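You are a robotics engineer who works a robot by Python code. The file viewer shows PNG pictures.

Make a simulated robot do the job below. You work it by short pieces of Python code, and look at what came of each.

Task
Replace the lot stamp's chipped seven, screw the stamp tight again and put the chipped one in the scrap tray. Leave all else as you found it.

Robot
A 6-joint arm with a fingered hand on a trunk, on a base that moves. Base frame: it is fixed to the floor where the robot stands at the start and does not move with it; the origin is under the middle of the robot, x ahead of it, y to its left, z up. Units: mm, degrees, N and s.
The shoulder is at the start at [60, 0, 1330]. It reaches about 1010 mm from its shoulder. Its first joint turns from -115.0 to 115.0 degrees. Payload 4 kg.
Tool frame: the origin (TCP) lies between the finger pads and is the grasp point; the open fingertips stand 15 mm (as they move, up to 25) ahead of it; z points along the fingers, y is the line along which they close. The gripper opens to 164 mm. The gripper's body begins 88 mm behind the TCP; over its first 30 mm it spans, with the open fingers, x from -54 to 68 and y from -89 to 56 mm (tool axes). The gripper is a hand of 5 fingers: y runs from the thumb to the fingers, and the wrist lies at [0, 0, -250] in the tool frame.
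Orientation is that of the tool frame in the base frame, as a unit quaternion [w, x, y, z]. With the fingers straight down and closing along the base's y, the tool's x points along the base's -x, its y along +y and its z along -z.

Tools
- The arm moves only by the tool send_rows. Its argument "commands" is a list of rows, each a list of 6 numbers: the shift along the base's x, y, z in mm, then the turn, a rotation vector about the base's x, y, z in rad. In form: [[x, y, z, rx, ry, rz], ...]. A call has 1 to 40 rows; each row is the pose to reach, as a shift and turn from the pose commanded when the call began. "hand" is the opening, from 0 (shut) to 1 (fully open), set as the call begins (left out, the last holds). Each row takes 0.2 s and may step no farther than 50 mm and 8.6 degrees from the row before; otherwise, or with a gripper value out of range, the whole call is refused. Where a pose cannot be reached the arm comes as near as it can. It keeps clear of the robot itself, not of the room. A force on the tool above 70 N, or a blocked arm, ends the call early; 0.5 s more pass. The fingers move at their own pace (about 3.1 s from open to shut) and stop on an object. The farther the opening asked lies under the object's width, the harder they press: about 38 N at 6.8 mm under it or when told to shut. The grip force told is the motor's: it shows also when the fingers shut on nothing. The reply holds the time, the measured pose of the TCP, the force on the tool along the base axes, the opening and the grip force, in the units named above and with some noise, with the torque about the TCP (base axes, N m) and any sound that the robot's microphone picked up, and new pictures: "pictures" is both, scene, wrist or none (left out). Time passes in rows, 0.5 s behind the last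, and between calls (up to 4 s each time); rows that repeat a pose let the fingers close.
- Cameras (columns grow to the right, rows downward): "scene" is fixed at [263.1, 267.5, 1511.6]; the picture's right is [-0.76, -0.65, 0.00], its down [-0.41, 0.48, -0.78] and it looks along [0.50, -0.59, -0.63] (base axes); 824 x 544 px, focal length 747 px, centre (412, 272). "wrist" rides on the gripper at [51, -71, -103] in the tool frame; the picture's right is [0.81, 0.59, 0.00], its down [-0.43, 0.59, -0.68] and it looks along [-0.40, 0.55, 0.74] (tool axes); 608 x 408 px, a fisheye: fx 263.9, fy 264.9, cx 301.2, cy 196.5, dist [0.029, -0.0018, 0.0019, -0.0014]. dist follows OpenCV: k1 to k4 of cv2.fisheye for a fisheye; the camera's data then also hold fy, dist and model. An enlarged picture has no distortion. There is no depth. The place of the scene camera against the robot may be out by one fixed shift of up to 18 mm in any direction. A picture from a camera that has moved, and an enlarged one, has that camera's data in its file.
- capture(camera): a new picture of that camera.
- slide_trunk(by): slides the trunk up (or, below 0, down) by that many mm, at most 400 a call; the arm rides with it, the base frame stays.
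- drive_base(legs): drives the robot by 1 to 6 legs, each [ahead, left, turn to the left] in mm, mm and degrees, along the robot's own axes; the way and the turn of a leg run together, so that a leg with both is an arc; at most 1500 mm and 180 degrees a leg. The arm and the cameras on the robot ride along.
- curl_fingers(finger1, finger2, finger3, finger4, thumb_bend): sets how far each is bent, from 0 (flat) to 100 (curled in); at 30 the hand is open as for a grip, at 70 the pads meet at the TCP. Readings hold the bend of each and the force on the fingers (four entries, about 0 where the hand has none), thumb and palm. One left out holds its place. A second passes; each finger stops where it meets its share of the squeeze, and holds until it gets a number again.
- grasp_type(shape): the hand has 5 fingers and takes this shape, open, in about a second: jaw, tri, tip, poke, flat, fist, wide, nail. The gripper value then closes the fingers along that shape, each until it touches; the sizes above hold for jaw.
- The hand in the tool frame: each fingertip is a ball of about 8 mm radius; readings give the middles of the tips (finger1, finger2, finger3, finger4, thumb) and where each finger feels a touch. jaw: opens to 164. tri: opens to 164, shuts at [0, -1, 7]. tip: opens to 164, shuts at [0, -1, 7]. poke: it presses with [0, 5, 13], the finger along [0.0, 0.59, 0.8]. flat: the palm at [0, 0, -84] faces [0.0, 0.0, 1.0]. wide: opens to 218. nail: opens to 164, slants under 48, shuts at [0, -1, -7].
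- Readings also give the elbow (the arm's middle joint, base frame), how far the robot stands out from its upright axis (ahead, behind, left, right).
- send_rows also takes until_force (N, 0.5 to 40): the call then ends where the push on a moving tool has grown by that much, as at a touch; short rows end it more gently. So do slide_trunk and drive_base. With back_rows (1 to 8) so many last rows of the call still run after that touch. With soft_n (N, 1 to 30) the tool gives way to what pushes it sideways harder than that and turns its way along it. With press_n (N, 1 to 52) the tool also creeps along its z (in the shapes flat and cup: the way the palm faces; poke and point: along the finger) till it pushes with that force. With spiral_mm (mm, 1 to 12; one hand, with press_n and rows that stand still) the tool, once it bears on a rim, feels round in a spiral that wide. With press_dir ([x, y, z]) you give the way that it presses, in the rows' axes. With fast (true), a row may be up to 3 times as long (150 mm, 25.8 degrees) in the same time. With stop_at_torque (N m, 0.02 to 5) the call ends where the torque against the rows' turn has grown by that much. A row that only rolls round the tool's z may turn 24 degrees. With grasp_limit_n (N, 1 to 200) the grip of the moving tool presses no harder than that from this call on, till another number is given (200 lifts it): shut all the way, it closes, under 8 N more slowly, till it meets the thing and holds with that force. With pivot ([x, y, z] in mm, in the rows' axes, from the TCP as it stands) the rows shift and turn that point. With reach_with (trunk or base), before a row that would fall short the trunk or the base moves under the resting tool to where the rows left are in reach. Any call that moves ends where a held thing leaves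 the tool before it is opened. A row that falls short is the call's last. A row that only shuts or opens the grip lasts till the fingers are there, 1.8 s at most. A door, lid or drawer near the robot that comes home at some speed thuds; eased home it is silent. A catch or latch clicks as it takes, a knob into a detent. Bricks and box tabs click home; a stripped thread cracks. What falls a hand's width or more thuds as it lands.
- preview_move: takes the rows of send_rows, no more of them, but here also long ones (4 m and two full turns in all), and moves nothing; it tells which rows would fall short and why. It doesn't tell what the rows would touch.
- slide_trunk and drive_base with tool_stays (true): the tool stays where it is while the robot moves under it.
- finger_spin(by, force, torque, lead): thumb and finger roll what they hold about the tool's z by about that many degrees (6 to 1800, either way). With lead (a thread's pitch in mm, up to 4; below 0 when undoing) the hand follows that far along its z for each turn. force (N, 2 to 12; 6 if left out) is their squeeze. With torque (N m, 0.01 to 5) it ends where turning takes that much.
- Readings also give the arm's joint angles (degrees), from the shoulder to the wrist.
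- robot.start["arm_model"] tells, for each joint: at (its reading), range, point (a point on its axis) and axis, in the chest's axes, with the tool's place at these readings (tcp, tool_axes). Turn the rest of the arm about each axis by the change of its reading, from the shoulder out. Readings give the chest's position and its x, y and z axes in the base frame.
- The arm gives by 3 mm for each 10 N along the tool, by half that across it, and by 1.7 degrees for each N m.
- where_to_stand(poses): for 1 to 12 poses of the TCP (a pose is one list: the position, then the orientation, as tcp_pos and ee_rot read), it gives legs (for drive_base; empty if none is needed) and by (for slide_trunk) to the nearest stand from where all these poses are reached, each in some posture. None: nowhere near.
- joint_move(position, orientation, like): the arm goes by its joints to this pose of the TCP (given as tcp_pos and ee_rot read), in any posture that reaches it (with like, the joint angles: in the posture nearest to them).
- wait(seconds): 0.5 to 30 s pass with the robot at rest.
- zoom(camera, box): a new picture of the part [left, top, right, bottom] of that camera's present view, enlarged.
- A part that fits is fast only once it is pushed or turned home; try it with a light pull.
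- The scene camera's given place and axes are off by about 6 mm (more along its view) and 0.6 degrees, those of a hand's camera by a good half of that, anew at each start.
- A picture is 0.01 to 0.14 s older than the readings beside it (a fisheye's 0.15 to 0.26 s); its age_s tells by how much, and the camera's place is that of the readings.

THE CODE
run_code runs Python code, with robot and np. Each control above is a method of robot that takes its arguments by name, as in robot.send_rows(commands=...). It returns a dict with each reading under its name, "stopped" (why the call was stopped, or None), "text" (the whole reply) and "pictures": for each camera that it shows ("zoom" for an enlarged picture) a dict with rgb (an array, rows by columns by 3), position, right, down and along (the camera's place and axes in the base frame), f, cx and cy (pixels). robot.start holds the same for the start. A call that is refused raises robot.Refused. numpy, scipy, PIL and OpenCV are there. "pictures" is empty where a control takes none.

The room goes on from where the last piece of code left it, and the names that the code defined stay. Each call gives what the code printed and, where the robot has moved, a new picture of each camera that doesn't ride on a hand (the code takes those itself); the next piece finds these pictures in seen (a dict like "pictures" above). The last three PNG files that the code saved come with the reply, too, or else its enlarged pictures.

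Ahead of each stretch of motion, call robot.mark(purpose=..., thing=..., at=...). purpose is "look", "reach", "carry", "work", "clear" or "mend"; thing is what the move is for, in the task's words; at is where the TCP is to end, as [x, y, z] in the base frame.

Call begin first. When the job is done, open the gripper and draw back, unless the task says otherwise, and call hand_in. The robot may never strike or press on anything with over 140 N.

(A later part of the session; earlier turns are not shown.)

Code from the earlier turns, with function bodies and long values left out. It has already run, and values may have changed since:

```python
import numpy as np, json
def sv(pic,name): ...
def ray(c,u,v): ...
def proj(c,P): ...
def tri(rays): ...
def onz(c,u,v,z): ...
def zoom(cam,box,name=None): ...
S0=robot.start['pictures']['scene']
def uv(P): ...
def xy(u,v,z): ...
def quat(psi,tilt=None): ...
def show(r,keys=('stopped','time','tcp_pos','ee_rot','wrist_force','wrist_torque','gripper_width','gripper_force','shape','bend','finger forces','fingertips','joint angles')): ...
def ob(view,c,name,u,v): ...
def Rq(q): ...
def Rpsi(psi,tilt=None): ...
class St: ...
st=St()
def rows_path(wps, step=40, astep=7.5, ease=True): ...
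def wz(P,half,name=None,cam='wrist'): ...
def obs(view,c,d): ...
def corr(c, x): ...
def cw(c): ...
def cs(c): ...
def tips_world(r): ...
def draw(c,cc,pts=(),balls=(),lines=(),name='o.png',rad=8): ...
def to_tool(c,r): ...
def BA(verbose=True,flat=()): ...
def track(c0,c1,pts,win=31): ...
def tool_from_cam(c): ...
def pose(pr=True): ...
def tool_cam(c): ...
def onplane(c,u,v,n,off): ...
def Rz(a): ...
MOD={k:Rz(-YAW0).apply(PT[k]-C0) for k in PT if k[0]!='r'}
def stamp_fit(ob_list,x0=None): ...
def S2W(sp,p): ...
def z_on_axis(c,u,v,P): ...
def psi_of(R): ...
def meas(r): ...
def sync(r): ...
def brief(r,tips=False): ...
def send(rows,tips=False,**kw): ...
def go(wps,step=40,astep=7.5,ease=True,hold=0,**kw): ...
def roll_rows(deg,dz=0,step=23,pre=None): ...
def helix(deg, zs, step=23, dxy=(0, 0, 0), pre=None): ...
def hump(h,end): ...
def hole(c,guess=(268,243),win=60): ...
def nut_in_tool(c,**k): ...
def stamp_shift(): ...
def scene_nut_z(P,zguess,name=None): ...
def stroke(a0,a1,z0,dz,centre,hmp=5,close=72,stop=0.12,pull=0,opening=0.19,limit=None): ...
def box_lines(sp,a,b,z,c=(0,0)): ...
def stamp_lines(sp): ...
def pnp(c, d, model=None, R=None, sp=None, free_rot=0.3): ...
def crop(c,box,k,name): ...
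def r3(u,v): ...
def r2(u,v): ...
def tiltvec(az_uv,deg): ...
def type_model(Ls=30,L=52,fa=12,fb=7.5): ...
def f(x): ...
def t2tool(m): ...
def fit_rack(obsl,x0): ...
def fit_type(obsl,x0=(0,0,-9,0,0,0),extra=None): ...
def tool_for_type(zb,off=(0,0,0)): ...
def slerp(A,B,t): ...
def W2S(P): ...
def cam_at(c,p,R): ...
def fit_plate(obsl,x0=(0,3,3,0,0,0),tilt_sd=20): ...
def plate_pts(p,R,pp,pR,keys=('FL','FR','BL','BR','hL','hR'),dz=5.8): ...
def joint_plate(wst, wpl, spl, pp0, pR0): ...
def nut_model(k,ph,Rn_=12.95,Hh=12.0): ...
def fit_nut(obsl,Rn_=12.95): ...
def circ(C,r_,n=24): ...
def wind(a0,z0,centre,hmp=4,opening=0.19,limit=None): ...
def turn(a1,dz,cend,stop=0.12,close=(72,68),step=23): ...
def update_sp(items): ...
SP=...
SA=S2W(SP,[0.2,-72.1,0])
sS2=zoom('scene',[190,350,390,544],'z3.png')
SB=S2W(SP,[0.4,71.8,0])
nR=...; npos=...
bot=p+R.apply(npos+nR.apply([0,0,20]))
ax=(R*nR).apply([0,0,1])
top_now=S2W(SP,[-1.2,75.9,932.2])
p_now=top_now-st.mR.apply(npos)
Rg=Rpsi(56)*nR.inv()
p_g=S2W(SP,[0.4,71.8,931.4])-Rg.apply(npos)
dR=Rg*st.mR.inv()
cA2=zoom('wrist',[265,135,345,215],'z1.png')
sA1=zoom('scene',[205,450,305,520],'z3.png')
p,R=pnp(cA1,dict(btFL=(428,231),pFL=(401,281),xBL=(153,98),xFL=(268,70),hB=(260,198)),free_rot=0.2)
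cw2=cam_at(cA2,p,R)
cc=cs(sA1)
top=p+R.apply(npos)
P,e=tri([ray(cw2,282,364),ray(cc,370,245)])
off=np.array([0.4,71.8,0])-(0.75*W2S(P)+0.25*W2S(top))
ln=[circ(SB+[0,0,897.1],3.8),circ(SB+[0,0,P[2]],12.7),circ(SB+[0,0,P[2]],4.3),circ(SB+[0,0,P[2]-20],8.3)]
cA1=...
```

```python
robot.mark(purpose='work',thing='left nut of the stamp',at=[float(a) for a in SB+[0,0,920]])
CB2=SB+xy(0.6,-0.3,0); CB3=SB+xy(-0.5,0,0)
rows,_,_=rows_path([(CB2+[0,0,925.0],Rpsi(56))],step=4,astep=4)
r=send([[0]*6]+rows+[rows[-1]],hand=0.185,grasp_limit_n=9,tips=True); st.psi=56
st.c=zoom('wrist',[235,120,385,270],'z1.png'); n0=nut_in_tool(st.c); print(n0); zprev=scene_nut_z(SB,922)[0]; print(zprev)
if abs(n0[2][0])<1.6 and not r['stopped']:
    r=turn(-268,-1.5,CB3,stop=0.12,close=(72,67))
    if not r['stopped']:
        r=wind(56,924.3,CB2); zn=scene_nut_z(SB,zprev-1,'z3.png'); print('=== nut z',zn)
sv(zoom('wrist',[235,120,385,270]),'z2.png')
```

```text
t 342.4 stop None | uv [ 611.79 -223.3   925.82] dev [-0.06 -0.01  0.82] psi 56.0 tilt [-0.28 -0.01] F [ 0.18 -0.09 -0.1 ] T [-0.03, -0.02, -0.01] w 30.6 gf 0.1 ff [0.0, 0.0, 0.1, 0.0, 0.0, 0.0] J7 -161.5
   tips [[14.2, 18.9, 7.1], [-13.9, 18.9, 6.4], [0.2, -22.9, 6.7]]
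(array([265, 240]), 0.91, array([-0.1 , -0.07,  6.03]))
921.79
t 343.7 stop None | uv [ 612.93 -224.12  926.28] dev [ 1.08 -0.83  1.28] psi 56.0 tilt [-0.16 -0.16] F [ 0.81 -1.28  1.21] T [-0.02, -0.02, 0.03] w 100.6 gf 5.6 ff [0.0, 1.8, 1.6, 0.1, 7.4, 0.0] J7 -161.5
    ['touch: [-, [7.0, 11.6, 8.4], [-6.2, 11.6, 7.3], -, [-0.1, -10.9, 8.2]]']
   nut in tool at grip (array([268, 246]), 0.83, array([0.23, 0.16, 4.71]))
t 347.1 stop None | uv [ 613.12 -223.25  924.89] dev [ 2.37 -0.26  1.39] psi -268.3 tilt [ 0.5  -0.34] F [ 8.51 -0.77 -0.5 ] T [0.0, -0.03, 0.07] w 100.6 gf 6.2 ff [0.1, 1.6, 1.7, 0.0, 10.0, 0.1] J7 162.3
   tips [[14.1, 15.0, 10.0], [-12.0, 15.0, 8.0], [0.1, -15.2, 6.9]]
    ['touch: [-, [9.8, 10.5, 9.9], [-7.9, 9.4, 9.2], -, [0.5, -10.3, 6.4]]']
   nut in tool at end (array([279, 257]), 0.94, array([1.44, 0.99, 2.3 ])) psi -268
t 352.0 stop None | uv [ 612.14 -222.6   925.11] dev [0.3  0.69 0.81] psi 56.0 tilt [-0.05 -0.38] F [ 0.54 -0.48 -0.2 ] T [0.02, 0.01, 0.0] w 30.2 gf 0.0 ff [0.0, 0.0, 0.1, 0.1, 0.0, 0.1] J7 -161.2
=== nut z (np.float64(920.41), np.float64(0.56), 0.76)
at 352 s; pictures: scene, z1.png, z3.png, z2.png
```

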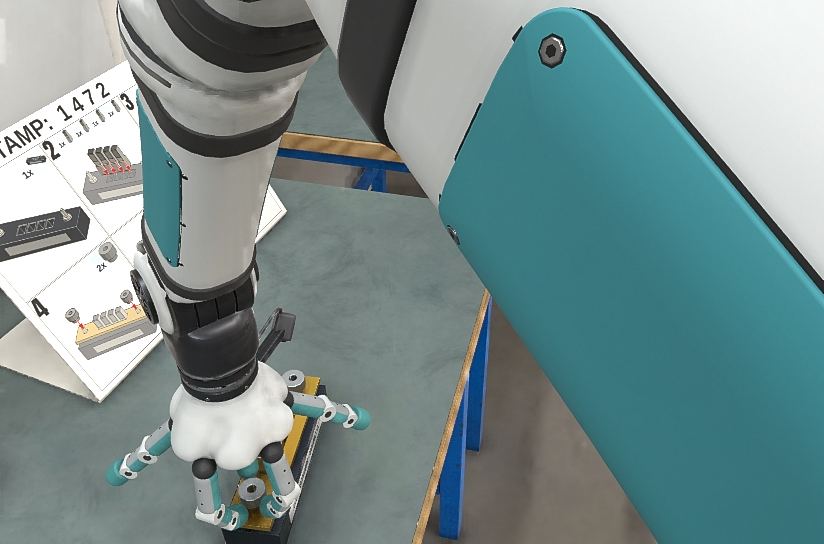

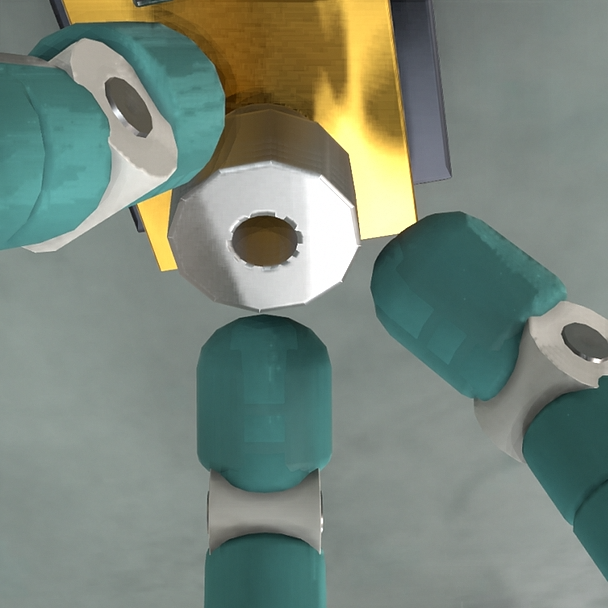

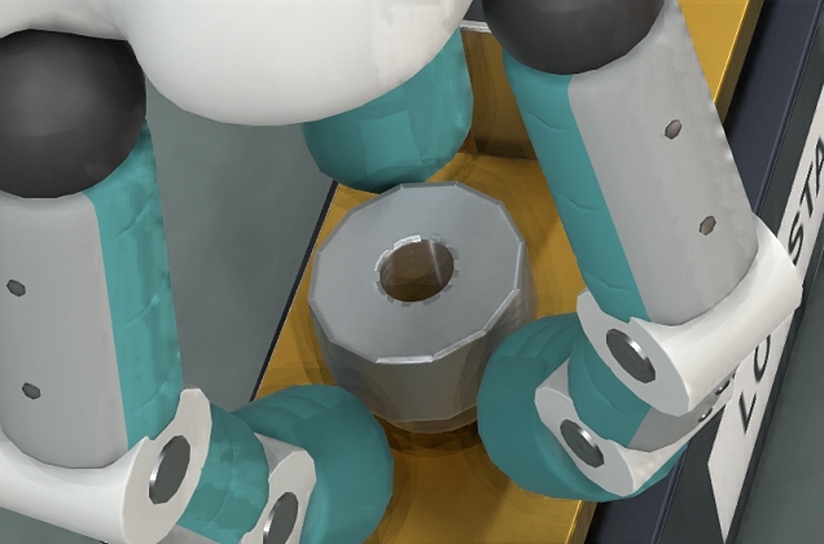

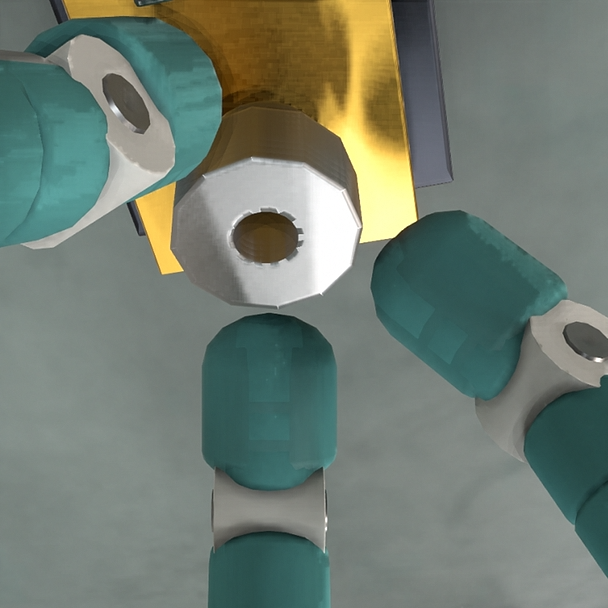

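```python
import inspect
print(st.p, st.psi, CB2, CB3, SB)
print(scene_nut_z(SB,920.4,'z3.png'))
z=zoom('wrist',[235,120,385,270],'w1.png')
```

```text
[648.15  64.13 924.3 ] 56 [648.15  64.13   0.  ] [647.03  63.93   0.  ] [647.48  64.14   0.  ]
(np.float64(920.41), np.float64(0.56), 0.76)
at 352 s; pictures: z3.png, w1.png
```

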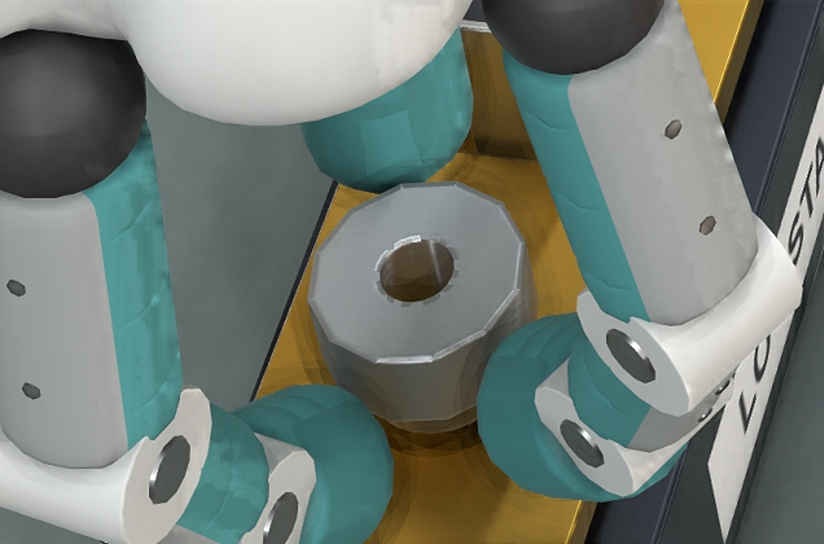

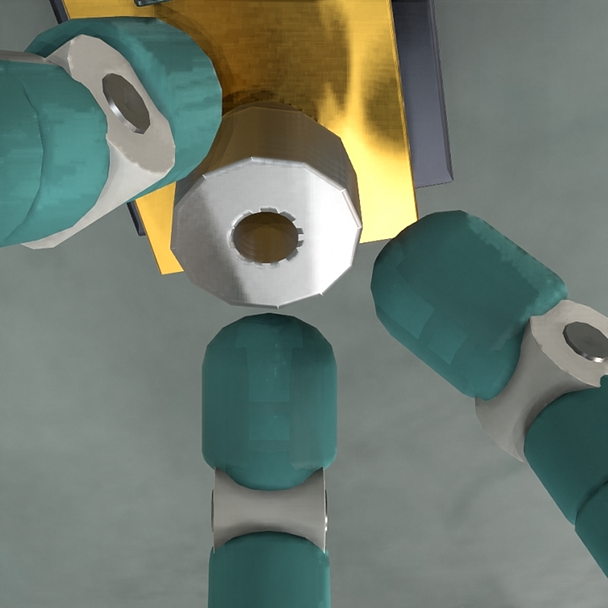

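```python
robot.mark(purpose='work',thing='left nut of the stamp',at=[float(CB3[0]),float(CB3[1]),923.2])
r=turn(-268,-1.1,CB3,stop=0.1,close=(72,67))
if not r['stopped']:
    r=wind(56,923.2,CB2,hmp=5)
    print(scene_nut_z(SB,919.3,'z3.png'))
    z=zoom('wrist',[235,120,385,270],'w1.png'); print(nut_in_tool(z))
```

```text
t 353.2 stop None | uv [ 612.75 -224.46  926.51] dev [ 0.9  -1.17  2.21] psi 55.8 tilt [ 0.09 -0.47] F [ 0.89 -0.86  0.8 ] T [-0.02, -0.02, -0.01] w 100.3 gf 4.4 ff [0.0, 1.6, 1.2, 0.1, 6.0, 0.0] J7 -161.0
    ['touch: [-, [6.5, 11.4, 7.8], [-5.8, 12.5, 8.3], -, [-0.7, -10.3, 9.5]]']
   nut in tool at grip (array([269, 244]), 0.84, array([0.34, 0.24, 5.14]))
t 356.8 stop None | uv [ 613.41 -222.6   924.79] dev [2.66 0.39 1.59] psi -268.3 tilt [ 0.27 -0.02] F [5.93 1.48 1.2 ] T [0.04, -0.04, 0.04] w 100.3 gf 5.9 ff [0.0, 1.3, 1.5, 0.1, 7.8, 0.1] J7 162.1
   tips [[13.3, 15.0, 8.4], [-11.4, 15.3, 8.9], [-0.7, -17.6, 9.9]]
    ['touch: [-, [7.8, 11.3, 8.8], [-7.1, 9.7, 9.5], -, [-0.6, -12.3, 7.6]]']
   nut in tool at end (array([272, 243]), 0.92, array([0.68, 0.48, 5.35])) psi -268
t 360.6 stop None | uv [ 611.38 -223.05  923.33] dev [-0.47  0.24  0.13] psi 55.8 tilt [-0.27 -0.04] F [-0.31  0.04  0.8 ] T [0.04, 0.01, 0.03] w 31.7 gf 0.2 ff [0.0, 0.0, 0.0, 0.0, 0.0, 0.0] J7 -161.0
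(np.float64(919.48), np.float64(0.61), 0.71)
(array([267, 238]), 0.91, array([0.12, 0.09, 6.46]))
at 361 s; pictures: scene, z3.png, w1.png
```

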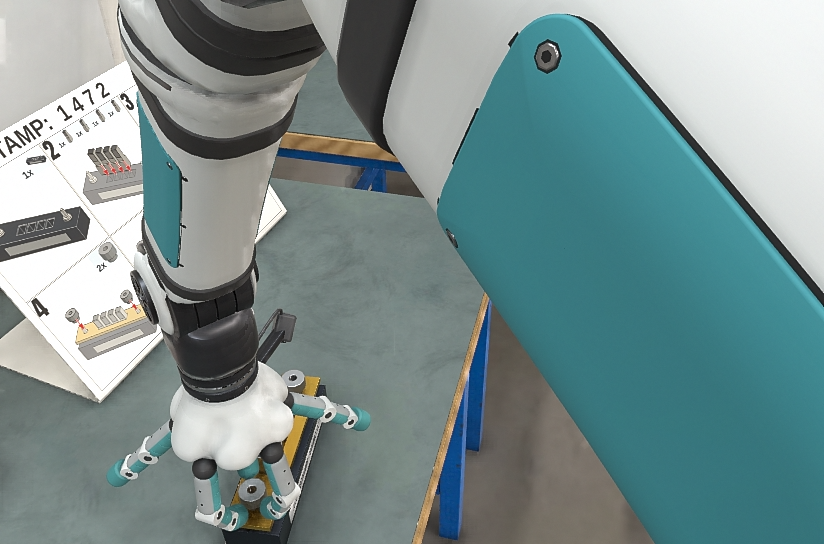

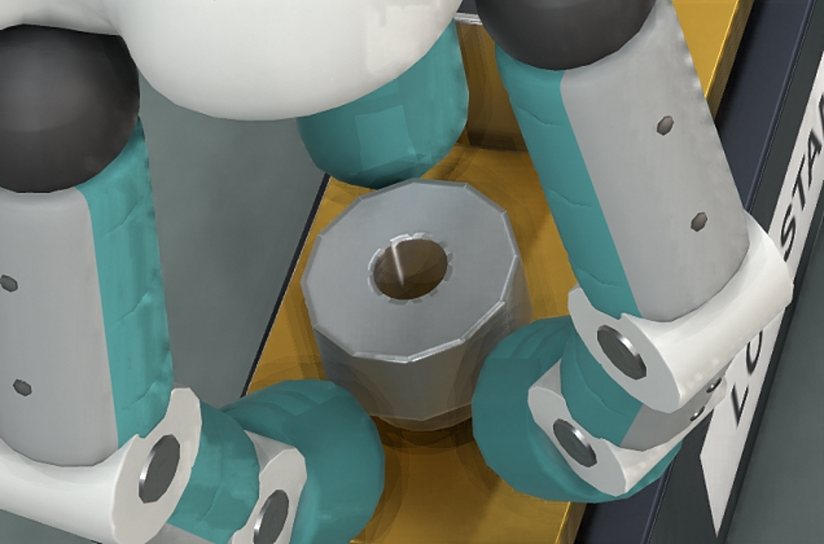

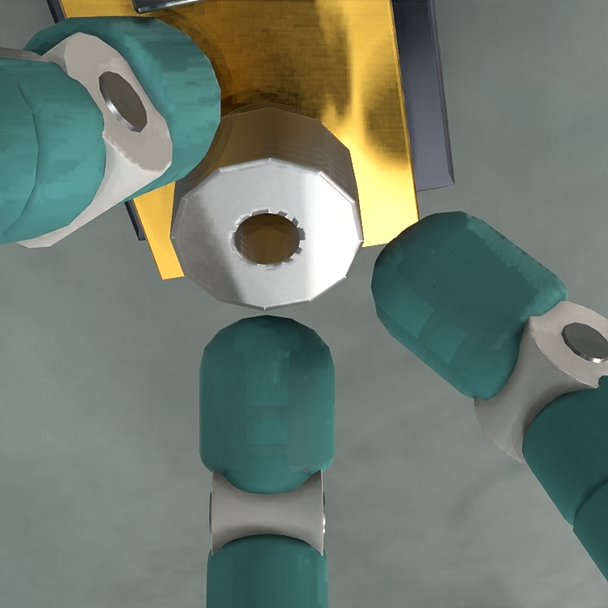

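```python
CB3=SB+xy(0.2,0,0)
r=turn(-268,-0.7,CB3,stop=0.1,close=(72,67))
if not r['stopped']:
    r=wind(56,922.6,CB2,hmp=5)
    print(scene_nut_z(SB,918.3,'z3.png'))
    z=zoom('wrist',[235,120,385,270],'w1.png'); print(nut_in_tool(z))
```

```text
t 361.9 stop None | uv [ 613.64 -224.81  925.05] dev [ 1.79 -1.52  1.85] psi 55.7 tilt [-0.18 -0.25] F [ 0.55 -0.98  0.8 ] T [-0.02, -0.01, 0.01] w 100.4 gf 3.8 ff [0.1, 1.2, 1.0, 0.0, 5.5, 0.0] J7 -160.8
    ['touch: [-, [7.2, 10.7, 7.5], [-6.0, 11.4, 6.6], -, [0.0, -11.7, 9.7]]']
   nut in tool at grip (array([268, 243]), 0.85, array([0.23, 0.16, 5.36]))
t 365.3 stop None | uv [ 613.51 -224.44  923.28] dev [ 2.06 -1.46  0.78] psi -268.4 tilt [ 0.36 -0.05] F [ 5.58 -2.47  0.4 ] T [0.02, 0.01, 0.03] w 100.6 gf 6.8 ff [0.0, 2.5, 1.9, 0.0, 8.9, 0.1] J7 162.2
   tips [[12.1, 16.2, 7.6], [-11.8, 14.5, 8.0], [-0.3, -15.5, 7.9]]
    ['touch: [-, [8.0, 11.0, 8.9], [-7.1, 10.6, 8.3], -, [0.2, -11.9, 8.2]]']
   nut in tool at end (array([272, 246]), 0.95, array([0.67, 0.47, 4.7 ])) psi -268
t 368.9 stop None | uv [ 611.23 -222.25  923.2 ] dev [-0.62  1.04  0.6 ] psi 56.1 tilt [-0.29 -0.06] F [-0.49 -0.32  0.3 ] T [0.01, 0.01, 0.01] w 31.6 gf 0.0 ff [0.1, 0.0, 0.1, 0.0, 0.0, 0.0] J7 -161.5
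(np.float64(918.45), np.float64(0.16), 0.77)
(array([258, 242]), 0.9, array([-0.88, -0.65,  5.58]))
at 369 s; pictures: scene, z3.png, w1.png
```

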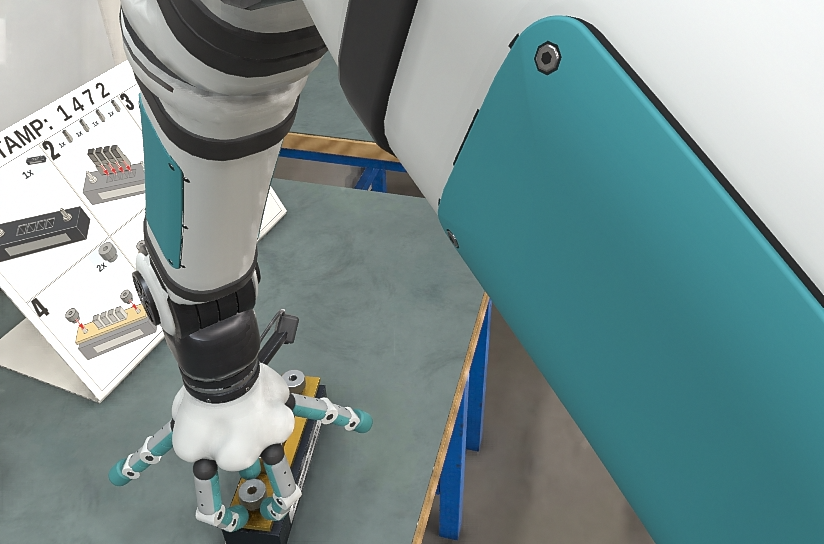

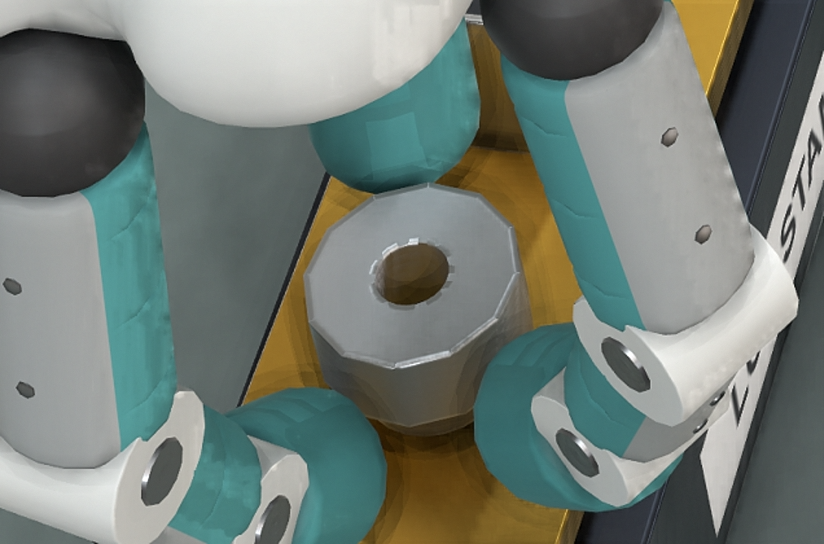

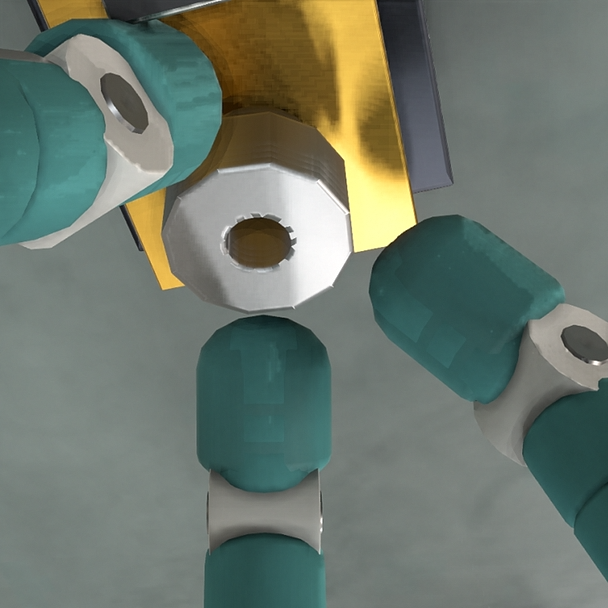

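```python
r=turn(-268,-0.3,CB3,stop=0.1,close=(72,67))
if not r['stopped']:
    r=wind(56,922.4,CB2,hmp=5)
    print(scene_nut_z(SB,917.3,'z3.png'))
    z=zoom('wrist',[235,120,385,270],'w1.png'); print(nut_in_tool(z))
```

```text
t 370.2 stop None | uv [ 612.21 -224.16  924.51] dev [ 0.36 -0.88  1.91] psi 55.8 tilt [-0.13 -0.24] F [ 0.55 -1.05  0.89] T [-0.06, -0.05, 0.03] w 100.1 gf 4.1 ff [0.0, 1.4, 1.0, 0.0, 5.7, 0.1] J7 -161.1
    ['touch: [-, [5.9, 12.4, 6.6], [-7.9, 10.0, 8.1], -, [0.9, -11.4, 9.1]]']
   nut in tool at grip (array([265, 242]), 0.83, array([-0.11, -0.08,  5.59]))
t 373.7 stop None | uv [ 613.27 -223.07  922.95] dev [ 1.82 -0.08  0.65] psi -268.3 tilt [ 0.22 -0.25] F [ 3.84 -2.63  0.4 ] T [-0.01, -0.01, 0.06] w 100.0 gf 4.8 ff [0.0, 2.1, 1.2, 0.0, 6.4, 0.0] J7 162.9
   tips [[13.0, 15.2, 8.9], [-12.5, 14.6, 9.5], [-0.2, -16.8, 7.5]]
    ['touch: [-, [8.3, 10.2, 9.3], [-8.3, 10.2, 8.9], -, [0.7, -11.9, 7.4]]']
   nut in tool at end (array([267, 240]), 0.93, array([0.12, 0.09, 6.02])) psi -268
t 377.4 stop None | uv [ 612.03 -221.38  922.6 ] dev [0.18 1.91 0.2 ] psi 56.2 tilt [-0.25 -0.14] F [-0.05  0.13  0.2 ] T [-0.02, -0.01, 0.01] w 30.3 gf 0.1 ff [0.0, 0.0, 0.1, 0.1, 0.0, 0.1] J7 -161.3
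(np.float64(917.2), np.float64(0.34), 0.77)
(array([265, 234]), 0.9, array([-0.1 , -0.07,  7.36]))
at 377 s; pictures: scene, z3.png, w1.png
```

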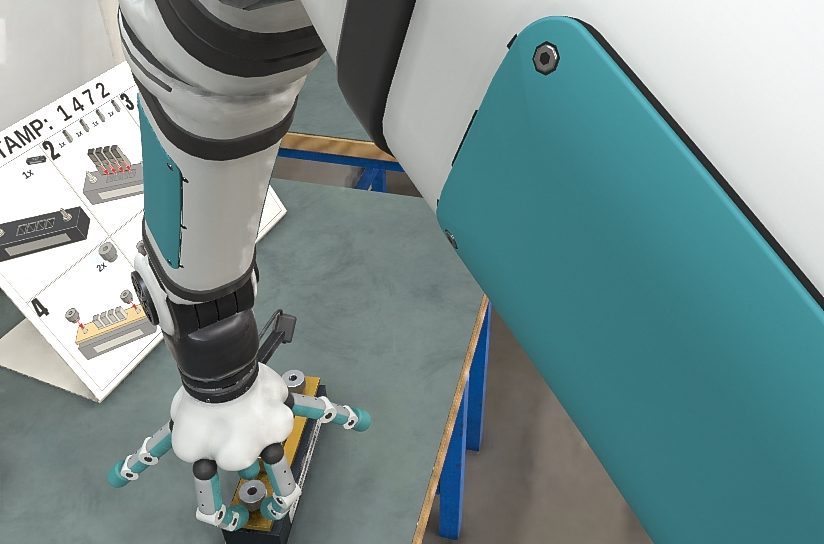

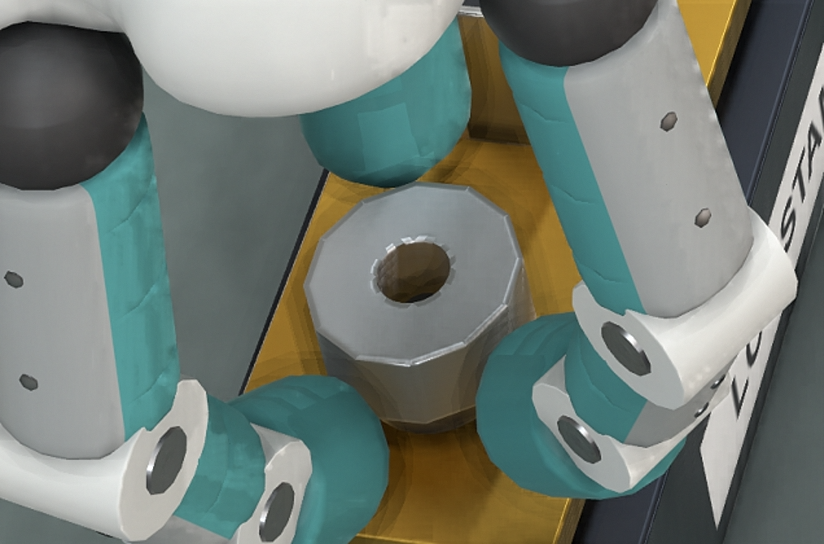

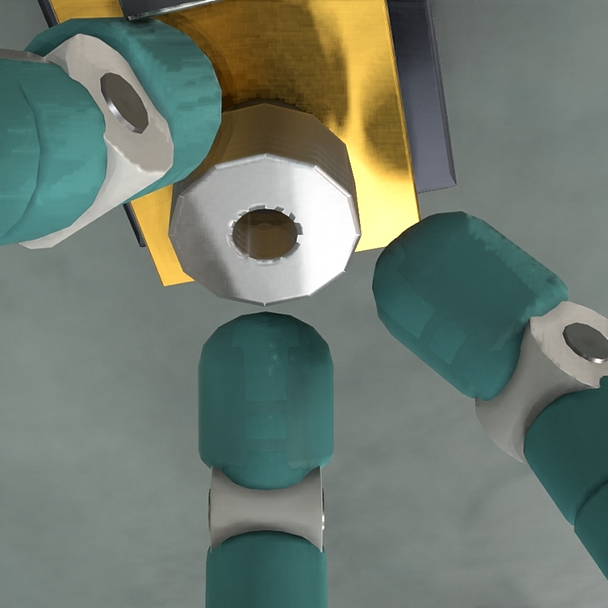

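```python
r=turn(-216,-0.1,CB3,stop=0.08,close=(72,67),step=16)
print(r['stopped'])
z=zoom('wrist',[235,120,385,270],'w1.png')
```

```text
t 378.7 stop None | uv [ 613.51 -223.86  924.44] dev [ 1.67 -0.57  2.04] psi 55.9 tilt [-0.11 -0.3 ] F [ 0.81 -1.54  0.83] T [-0.03, -0.01, 0.02] w 100.3 gf 4.8 ff [0.1, 1.3, 1.6, 0.1, 7.0, 0.0] J7 -161.1
    ['touch: [-, [6.5, 10.9, 7.4], [-6.6, 10.2, 8.0], -, [0.4, -10.5, 9.1]]']
   nut in tool at grip (array([268, 236]), 0.81, array([0.23, 0.17, 6.91]))
t 382.6 stop None | uv [ 613.43 -220.98  923.09] dev [1.98 2.   0.79] psi -216.3 tilt [0.01 0.09] F [ 2.76  1.12 -0.4 ] T [0.01, 0.01, 0.05] w 100.1 gf 4.1 ff [0.0, 1.9, 1.5, 0.1, 5.3, 0.1] J7 110.6
   tips [[13.3, 14.7, 10.0], [-11.6, 16.4, 9.9], [0.0, -17.9, 7.7]]
    ['touch: [-, [9.2, 10.2, 9.7], [-6.0, 10.9, 9.0], -, [-1.5, -10.6, 7.7]]']
   nut in tool at end (array([278, 238]), 0.81, array([1.37, 0.94, 6.41])) psi -216
None
at 383 s; pictures: scene, w1.png
```

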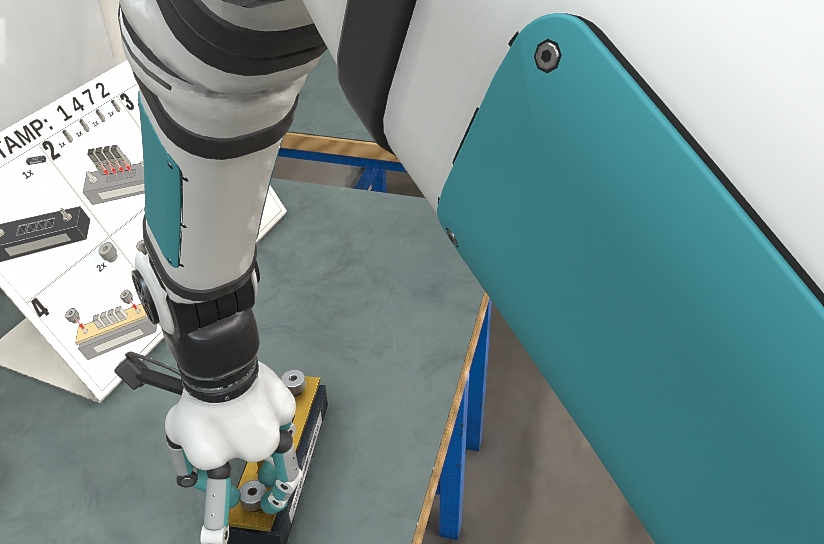

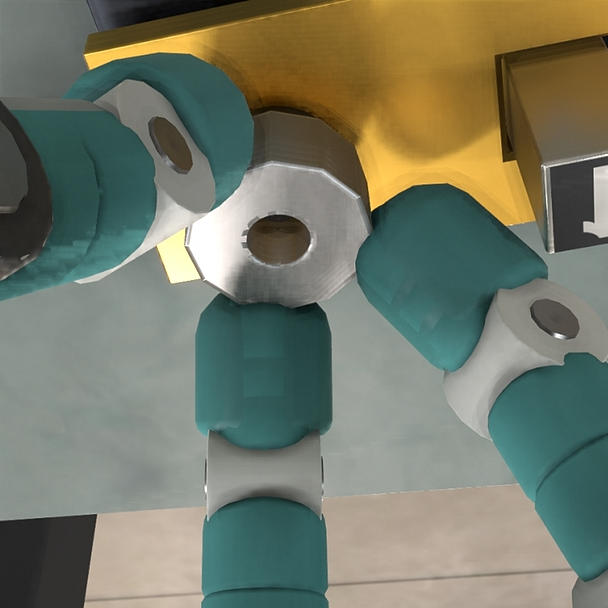

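```python
print(scene_nut_z(SB,916.6,'z3.png'))
print(scene_nut_z(SA,916.6,'z4.png'))
z=zoom('wrist',[265,155,340,230],'w1.png')
```

```text
(np.float64(916.75), np.float64(0.64), 0.8)
(np.float64(916.84), np.float64(0.35), 0.83)
at 383 s; pictures: z3.png, z4.png, w1.png
```

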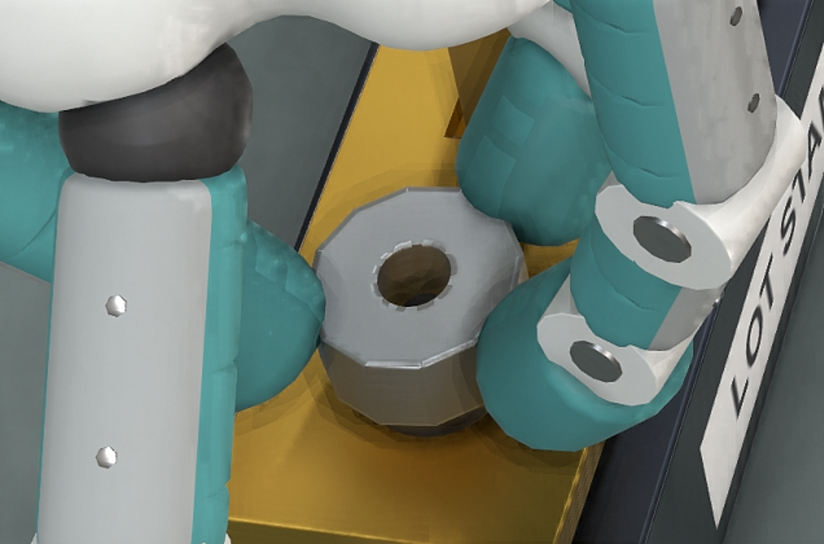

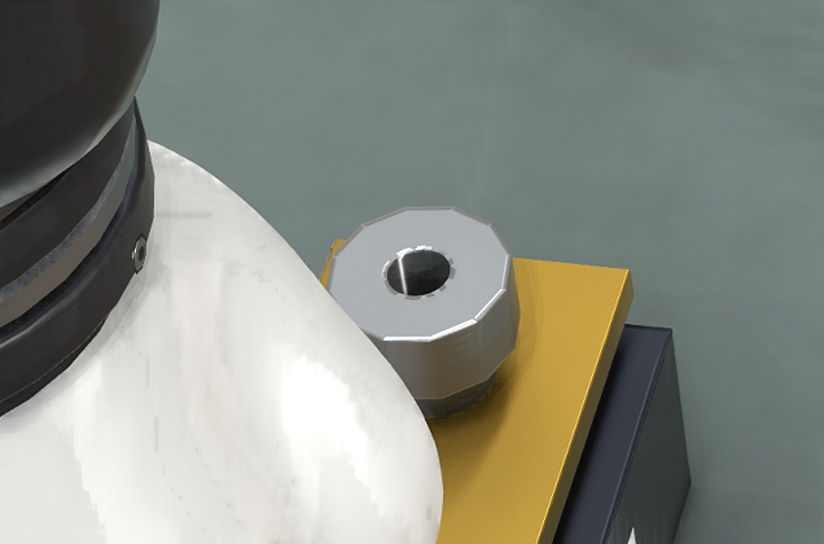

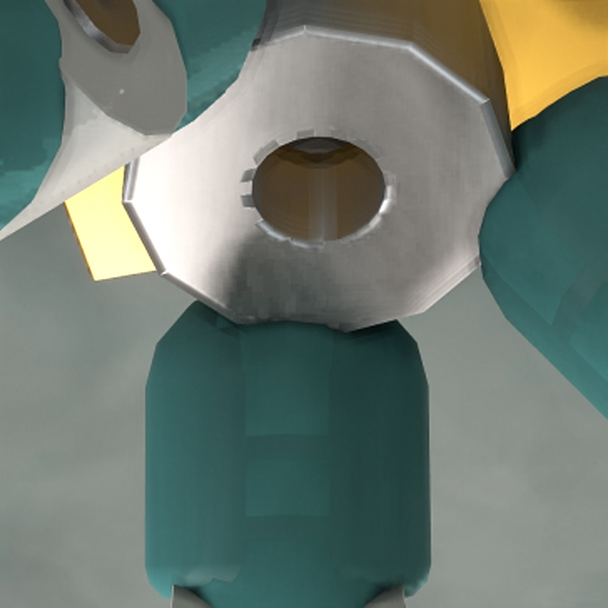

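```python
r=wind(20,919.5,CB2,hmp=7,limit=30)
if not r['stopped']:
    print(scene_nut_z(SB,916.7,'z3.png'))
    z=zoom('wrist',[235,120,385,270],'w1.png'); print(nut_in_tool(z))
```

```text
t 385.6 stop None | uv [ 611.56 -221.68  919.42] dev [-0.29  1.61 -0.08] psi 20.0 tilt [-0.33 -0.31] F [ 0.32 -0.26 -1.  ] T [-0.02, 0.01, 0.0] w 30.1 gf 0.1 ff [0.1, 0.0, 0.2, 0.0, 0.1, 0.0] J7 -125.0
(np.float64(914.38), np.float64(3.4), 0.12)
(array([258, 248]), 0.94, array([-0.87, -0.64,  4.27]))
at 386 s; pictures: scene, z3.png, w1.png
```

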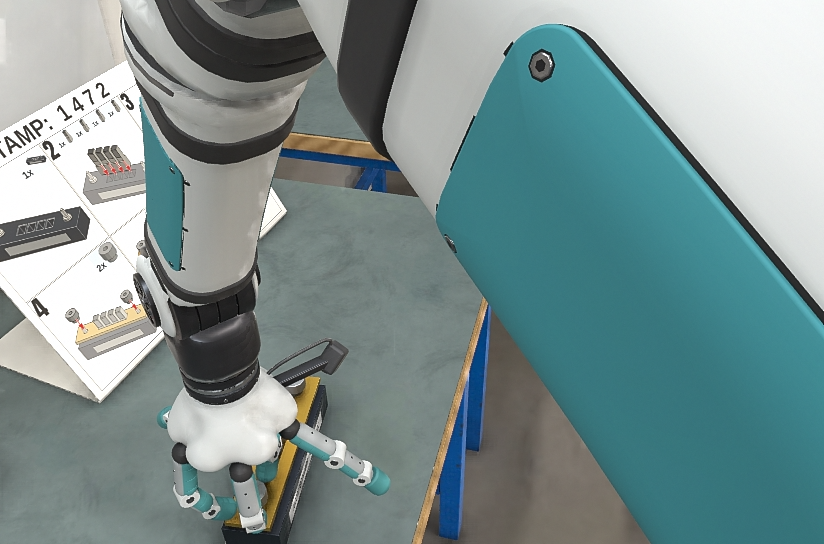

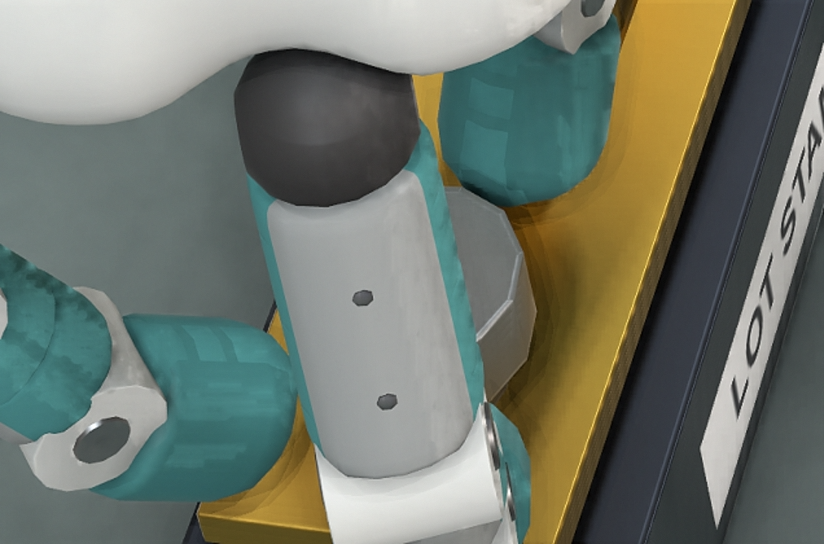

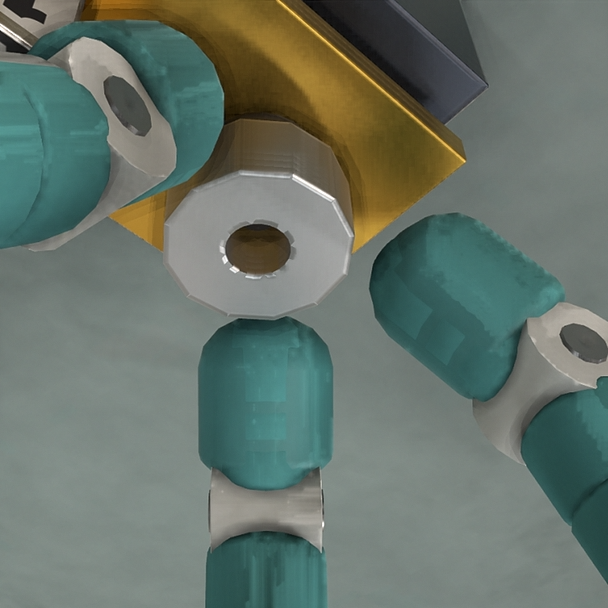

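```python
robot.mark(purpose='work',thing='left nut of the stamp',at=[float(CB3[0]),float(CB3[1]),919.3])
r=turn(-60,-0.2,SB+xy(0.4,-0.6,0),stop=0.22,close=(70,67.3),step=5)
print(r['stopped'])
z=zoom('wrist',[265,155,340,230],'w1.png')
z=zoom('scene',[190,350,390,544],'s1.png')
```

```text
t 386.7 stop None | uv [ 611.14 -224.53  921.53] dev [-0.71 -1.24  2.03] psi 19.8 tilt [-0.35 -0.19] F [-1.46 -2.95  2.82] T [0.15, 0.06, -0.03] w 100.2 gf 15.5 ff [0.0, 6.4, 7.1, 0.0, 17.9, 0.0] J7 -124.9
    ['touch: [-, [7.2, 10.6, 11.7], [-9.1, 12.5, 13.2], -, [-2.2, -10.7, 7.1]]']
   nut in tool at grip (array([266, 251]), 0.94, array([0.  , 0.  , 3.63]))
t 392.8 stop None | uv [ 611.93 -222.35  920.23] dev [0.28 1.24 0.93] psi -59.7 tilt [0.11 0.45] F [1.02 3.28 1.5 ] T [0.05, 0.01, 0.11] w 100.1 gf 9.2 ff [0.0, 4.3, 6.1, 0.1, 7.6, 0.1] J7 -46.8
   tips [[13.4, 11.4, 13.3], [-4.5, 17.9, 12.9], [-0.8, -18.1, 7.6]]
    ['touch: [-, [7.9, 6.8, 13.5], [-5.3, 11.8, 12.5], -, [1.8, -12.8, 8.0]]']
   nut in tool at end (array([262, 258]), 0.89, array([-0.44, -0.32,  2.14])) psi -60
None
at 393 s; pictures: scene, w1.png, s1.png
```

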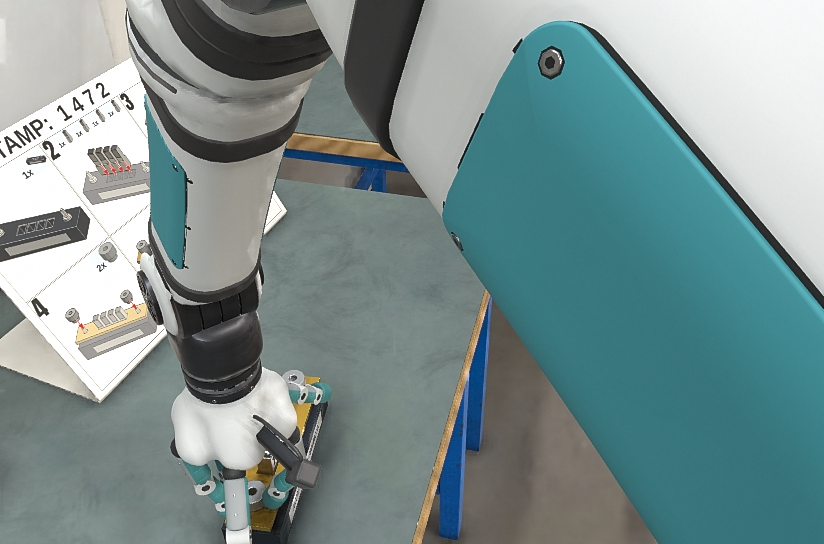

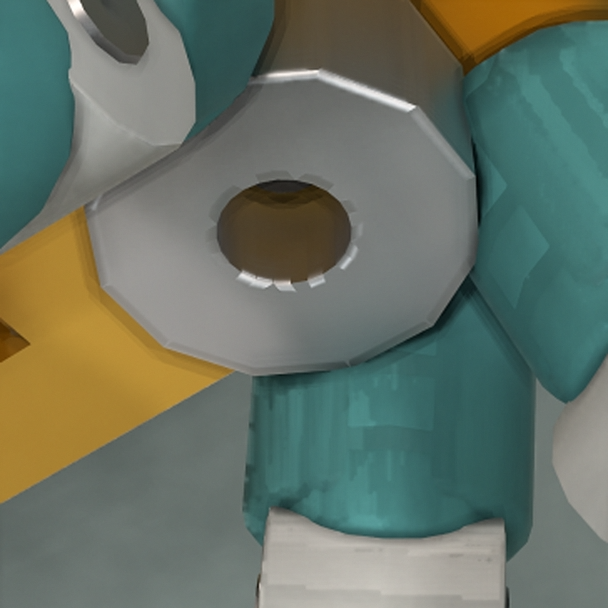

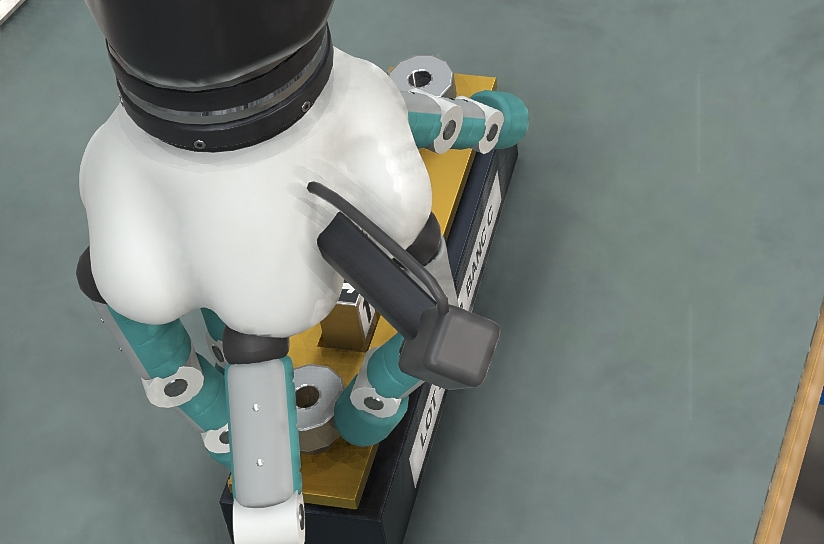

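```python
r=robot.curl_fingers(finger2=70.5,finger3=70.5,thumb_bend=69.5); brief(r)
assert r['bend'][0]<4 and r['bend'][3]<4
a=zoom('wrist',[265,155,340,230],'w1.png')
q=proj(cs(S0),[SB[0],SB[1],916.7]); zoom('scene',[q[0]-35,q[1]-25,q[0]+35,q[1]+25],'za.png')
r=send(helix(-14,lambda t:0,step=2.5),stop_at_torque=0.22,tips=True)
if not r['stopped']: st.psi-=14
b=zoom('wrist',[265,155,340,230],'w2.png')
zoom('scene',[q[0]-35,q[1]-25,q[0]+35,q[1]+25],'zb.png')
from PIL import Image
im=[Image.open(n).convert('RGB') for n in ('w1.png','w2.png')]
o=Image.new('RGB',(1216,608)); o.paste(im[0],(0,0)); o.paste(im[1],(608,0)); o.save('cmpw.png')
im=[Image.open(n).convert('RGB') for n in ('za.png','zb.png')]
o=Image.new('RGB',(im[0].width*2,im[0].height)); o.paste(im[0],(0,0)); o.paste(im[1],(im[0].width,0)); o.save('cmps.png')
```

```text
t 394.1 stop None | uv [ 608.63 -222.76  919.18] dev [-3.02  0.83 -0.12] psi -60.0 tilt [-0.12  0.42] F [-6.16 -0.14  1.07] T [-0.03, 0.0, -0.01] w 102.4 gf 6.3 ff [0.1, 1.9, 1.6, 0.0, 8.7, 0.0] J7 -46.3
    ['touch: [-, [10.9, 16.6, 14.1], [-11.4, 17.9, 14.9], -, [-0.1, -1.3, 4.3]]']
t 394.9 stop stopped in row 2: the held thing left the tool; the commanded pose is now the measured one | uv [ 612.31 -222.5   919.57] dev [0. 0. 0.] psi -61.2 tilt [-0.05  0.19] F [-0.1   0.94  0.6 ] T [0.01, -0.04, 0.0] w 101.3 gf 0.2 ff [0.0, 0.4, 0.0, 0.0, 0.4, 0.0] J7 -44.9
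   tips [[11.3, 25.3, 11.5], [-19.1, 19.7, 13.3], [-0.1, -11.6, 7.4]]
    ['touch: [-, -, -, -, [1.4, -2.8, 7.2]]', 'stopped in row 2: the held thing left the tool; the commanded pose is now the measured one']
at 395 s; pictures: scene, zb.png, cmpw.png, cmps.png
```

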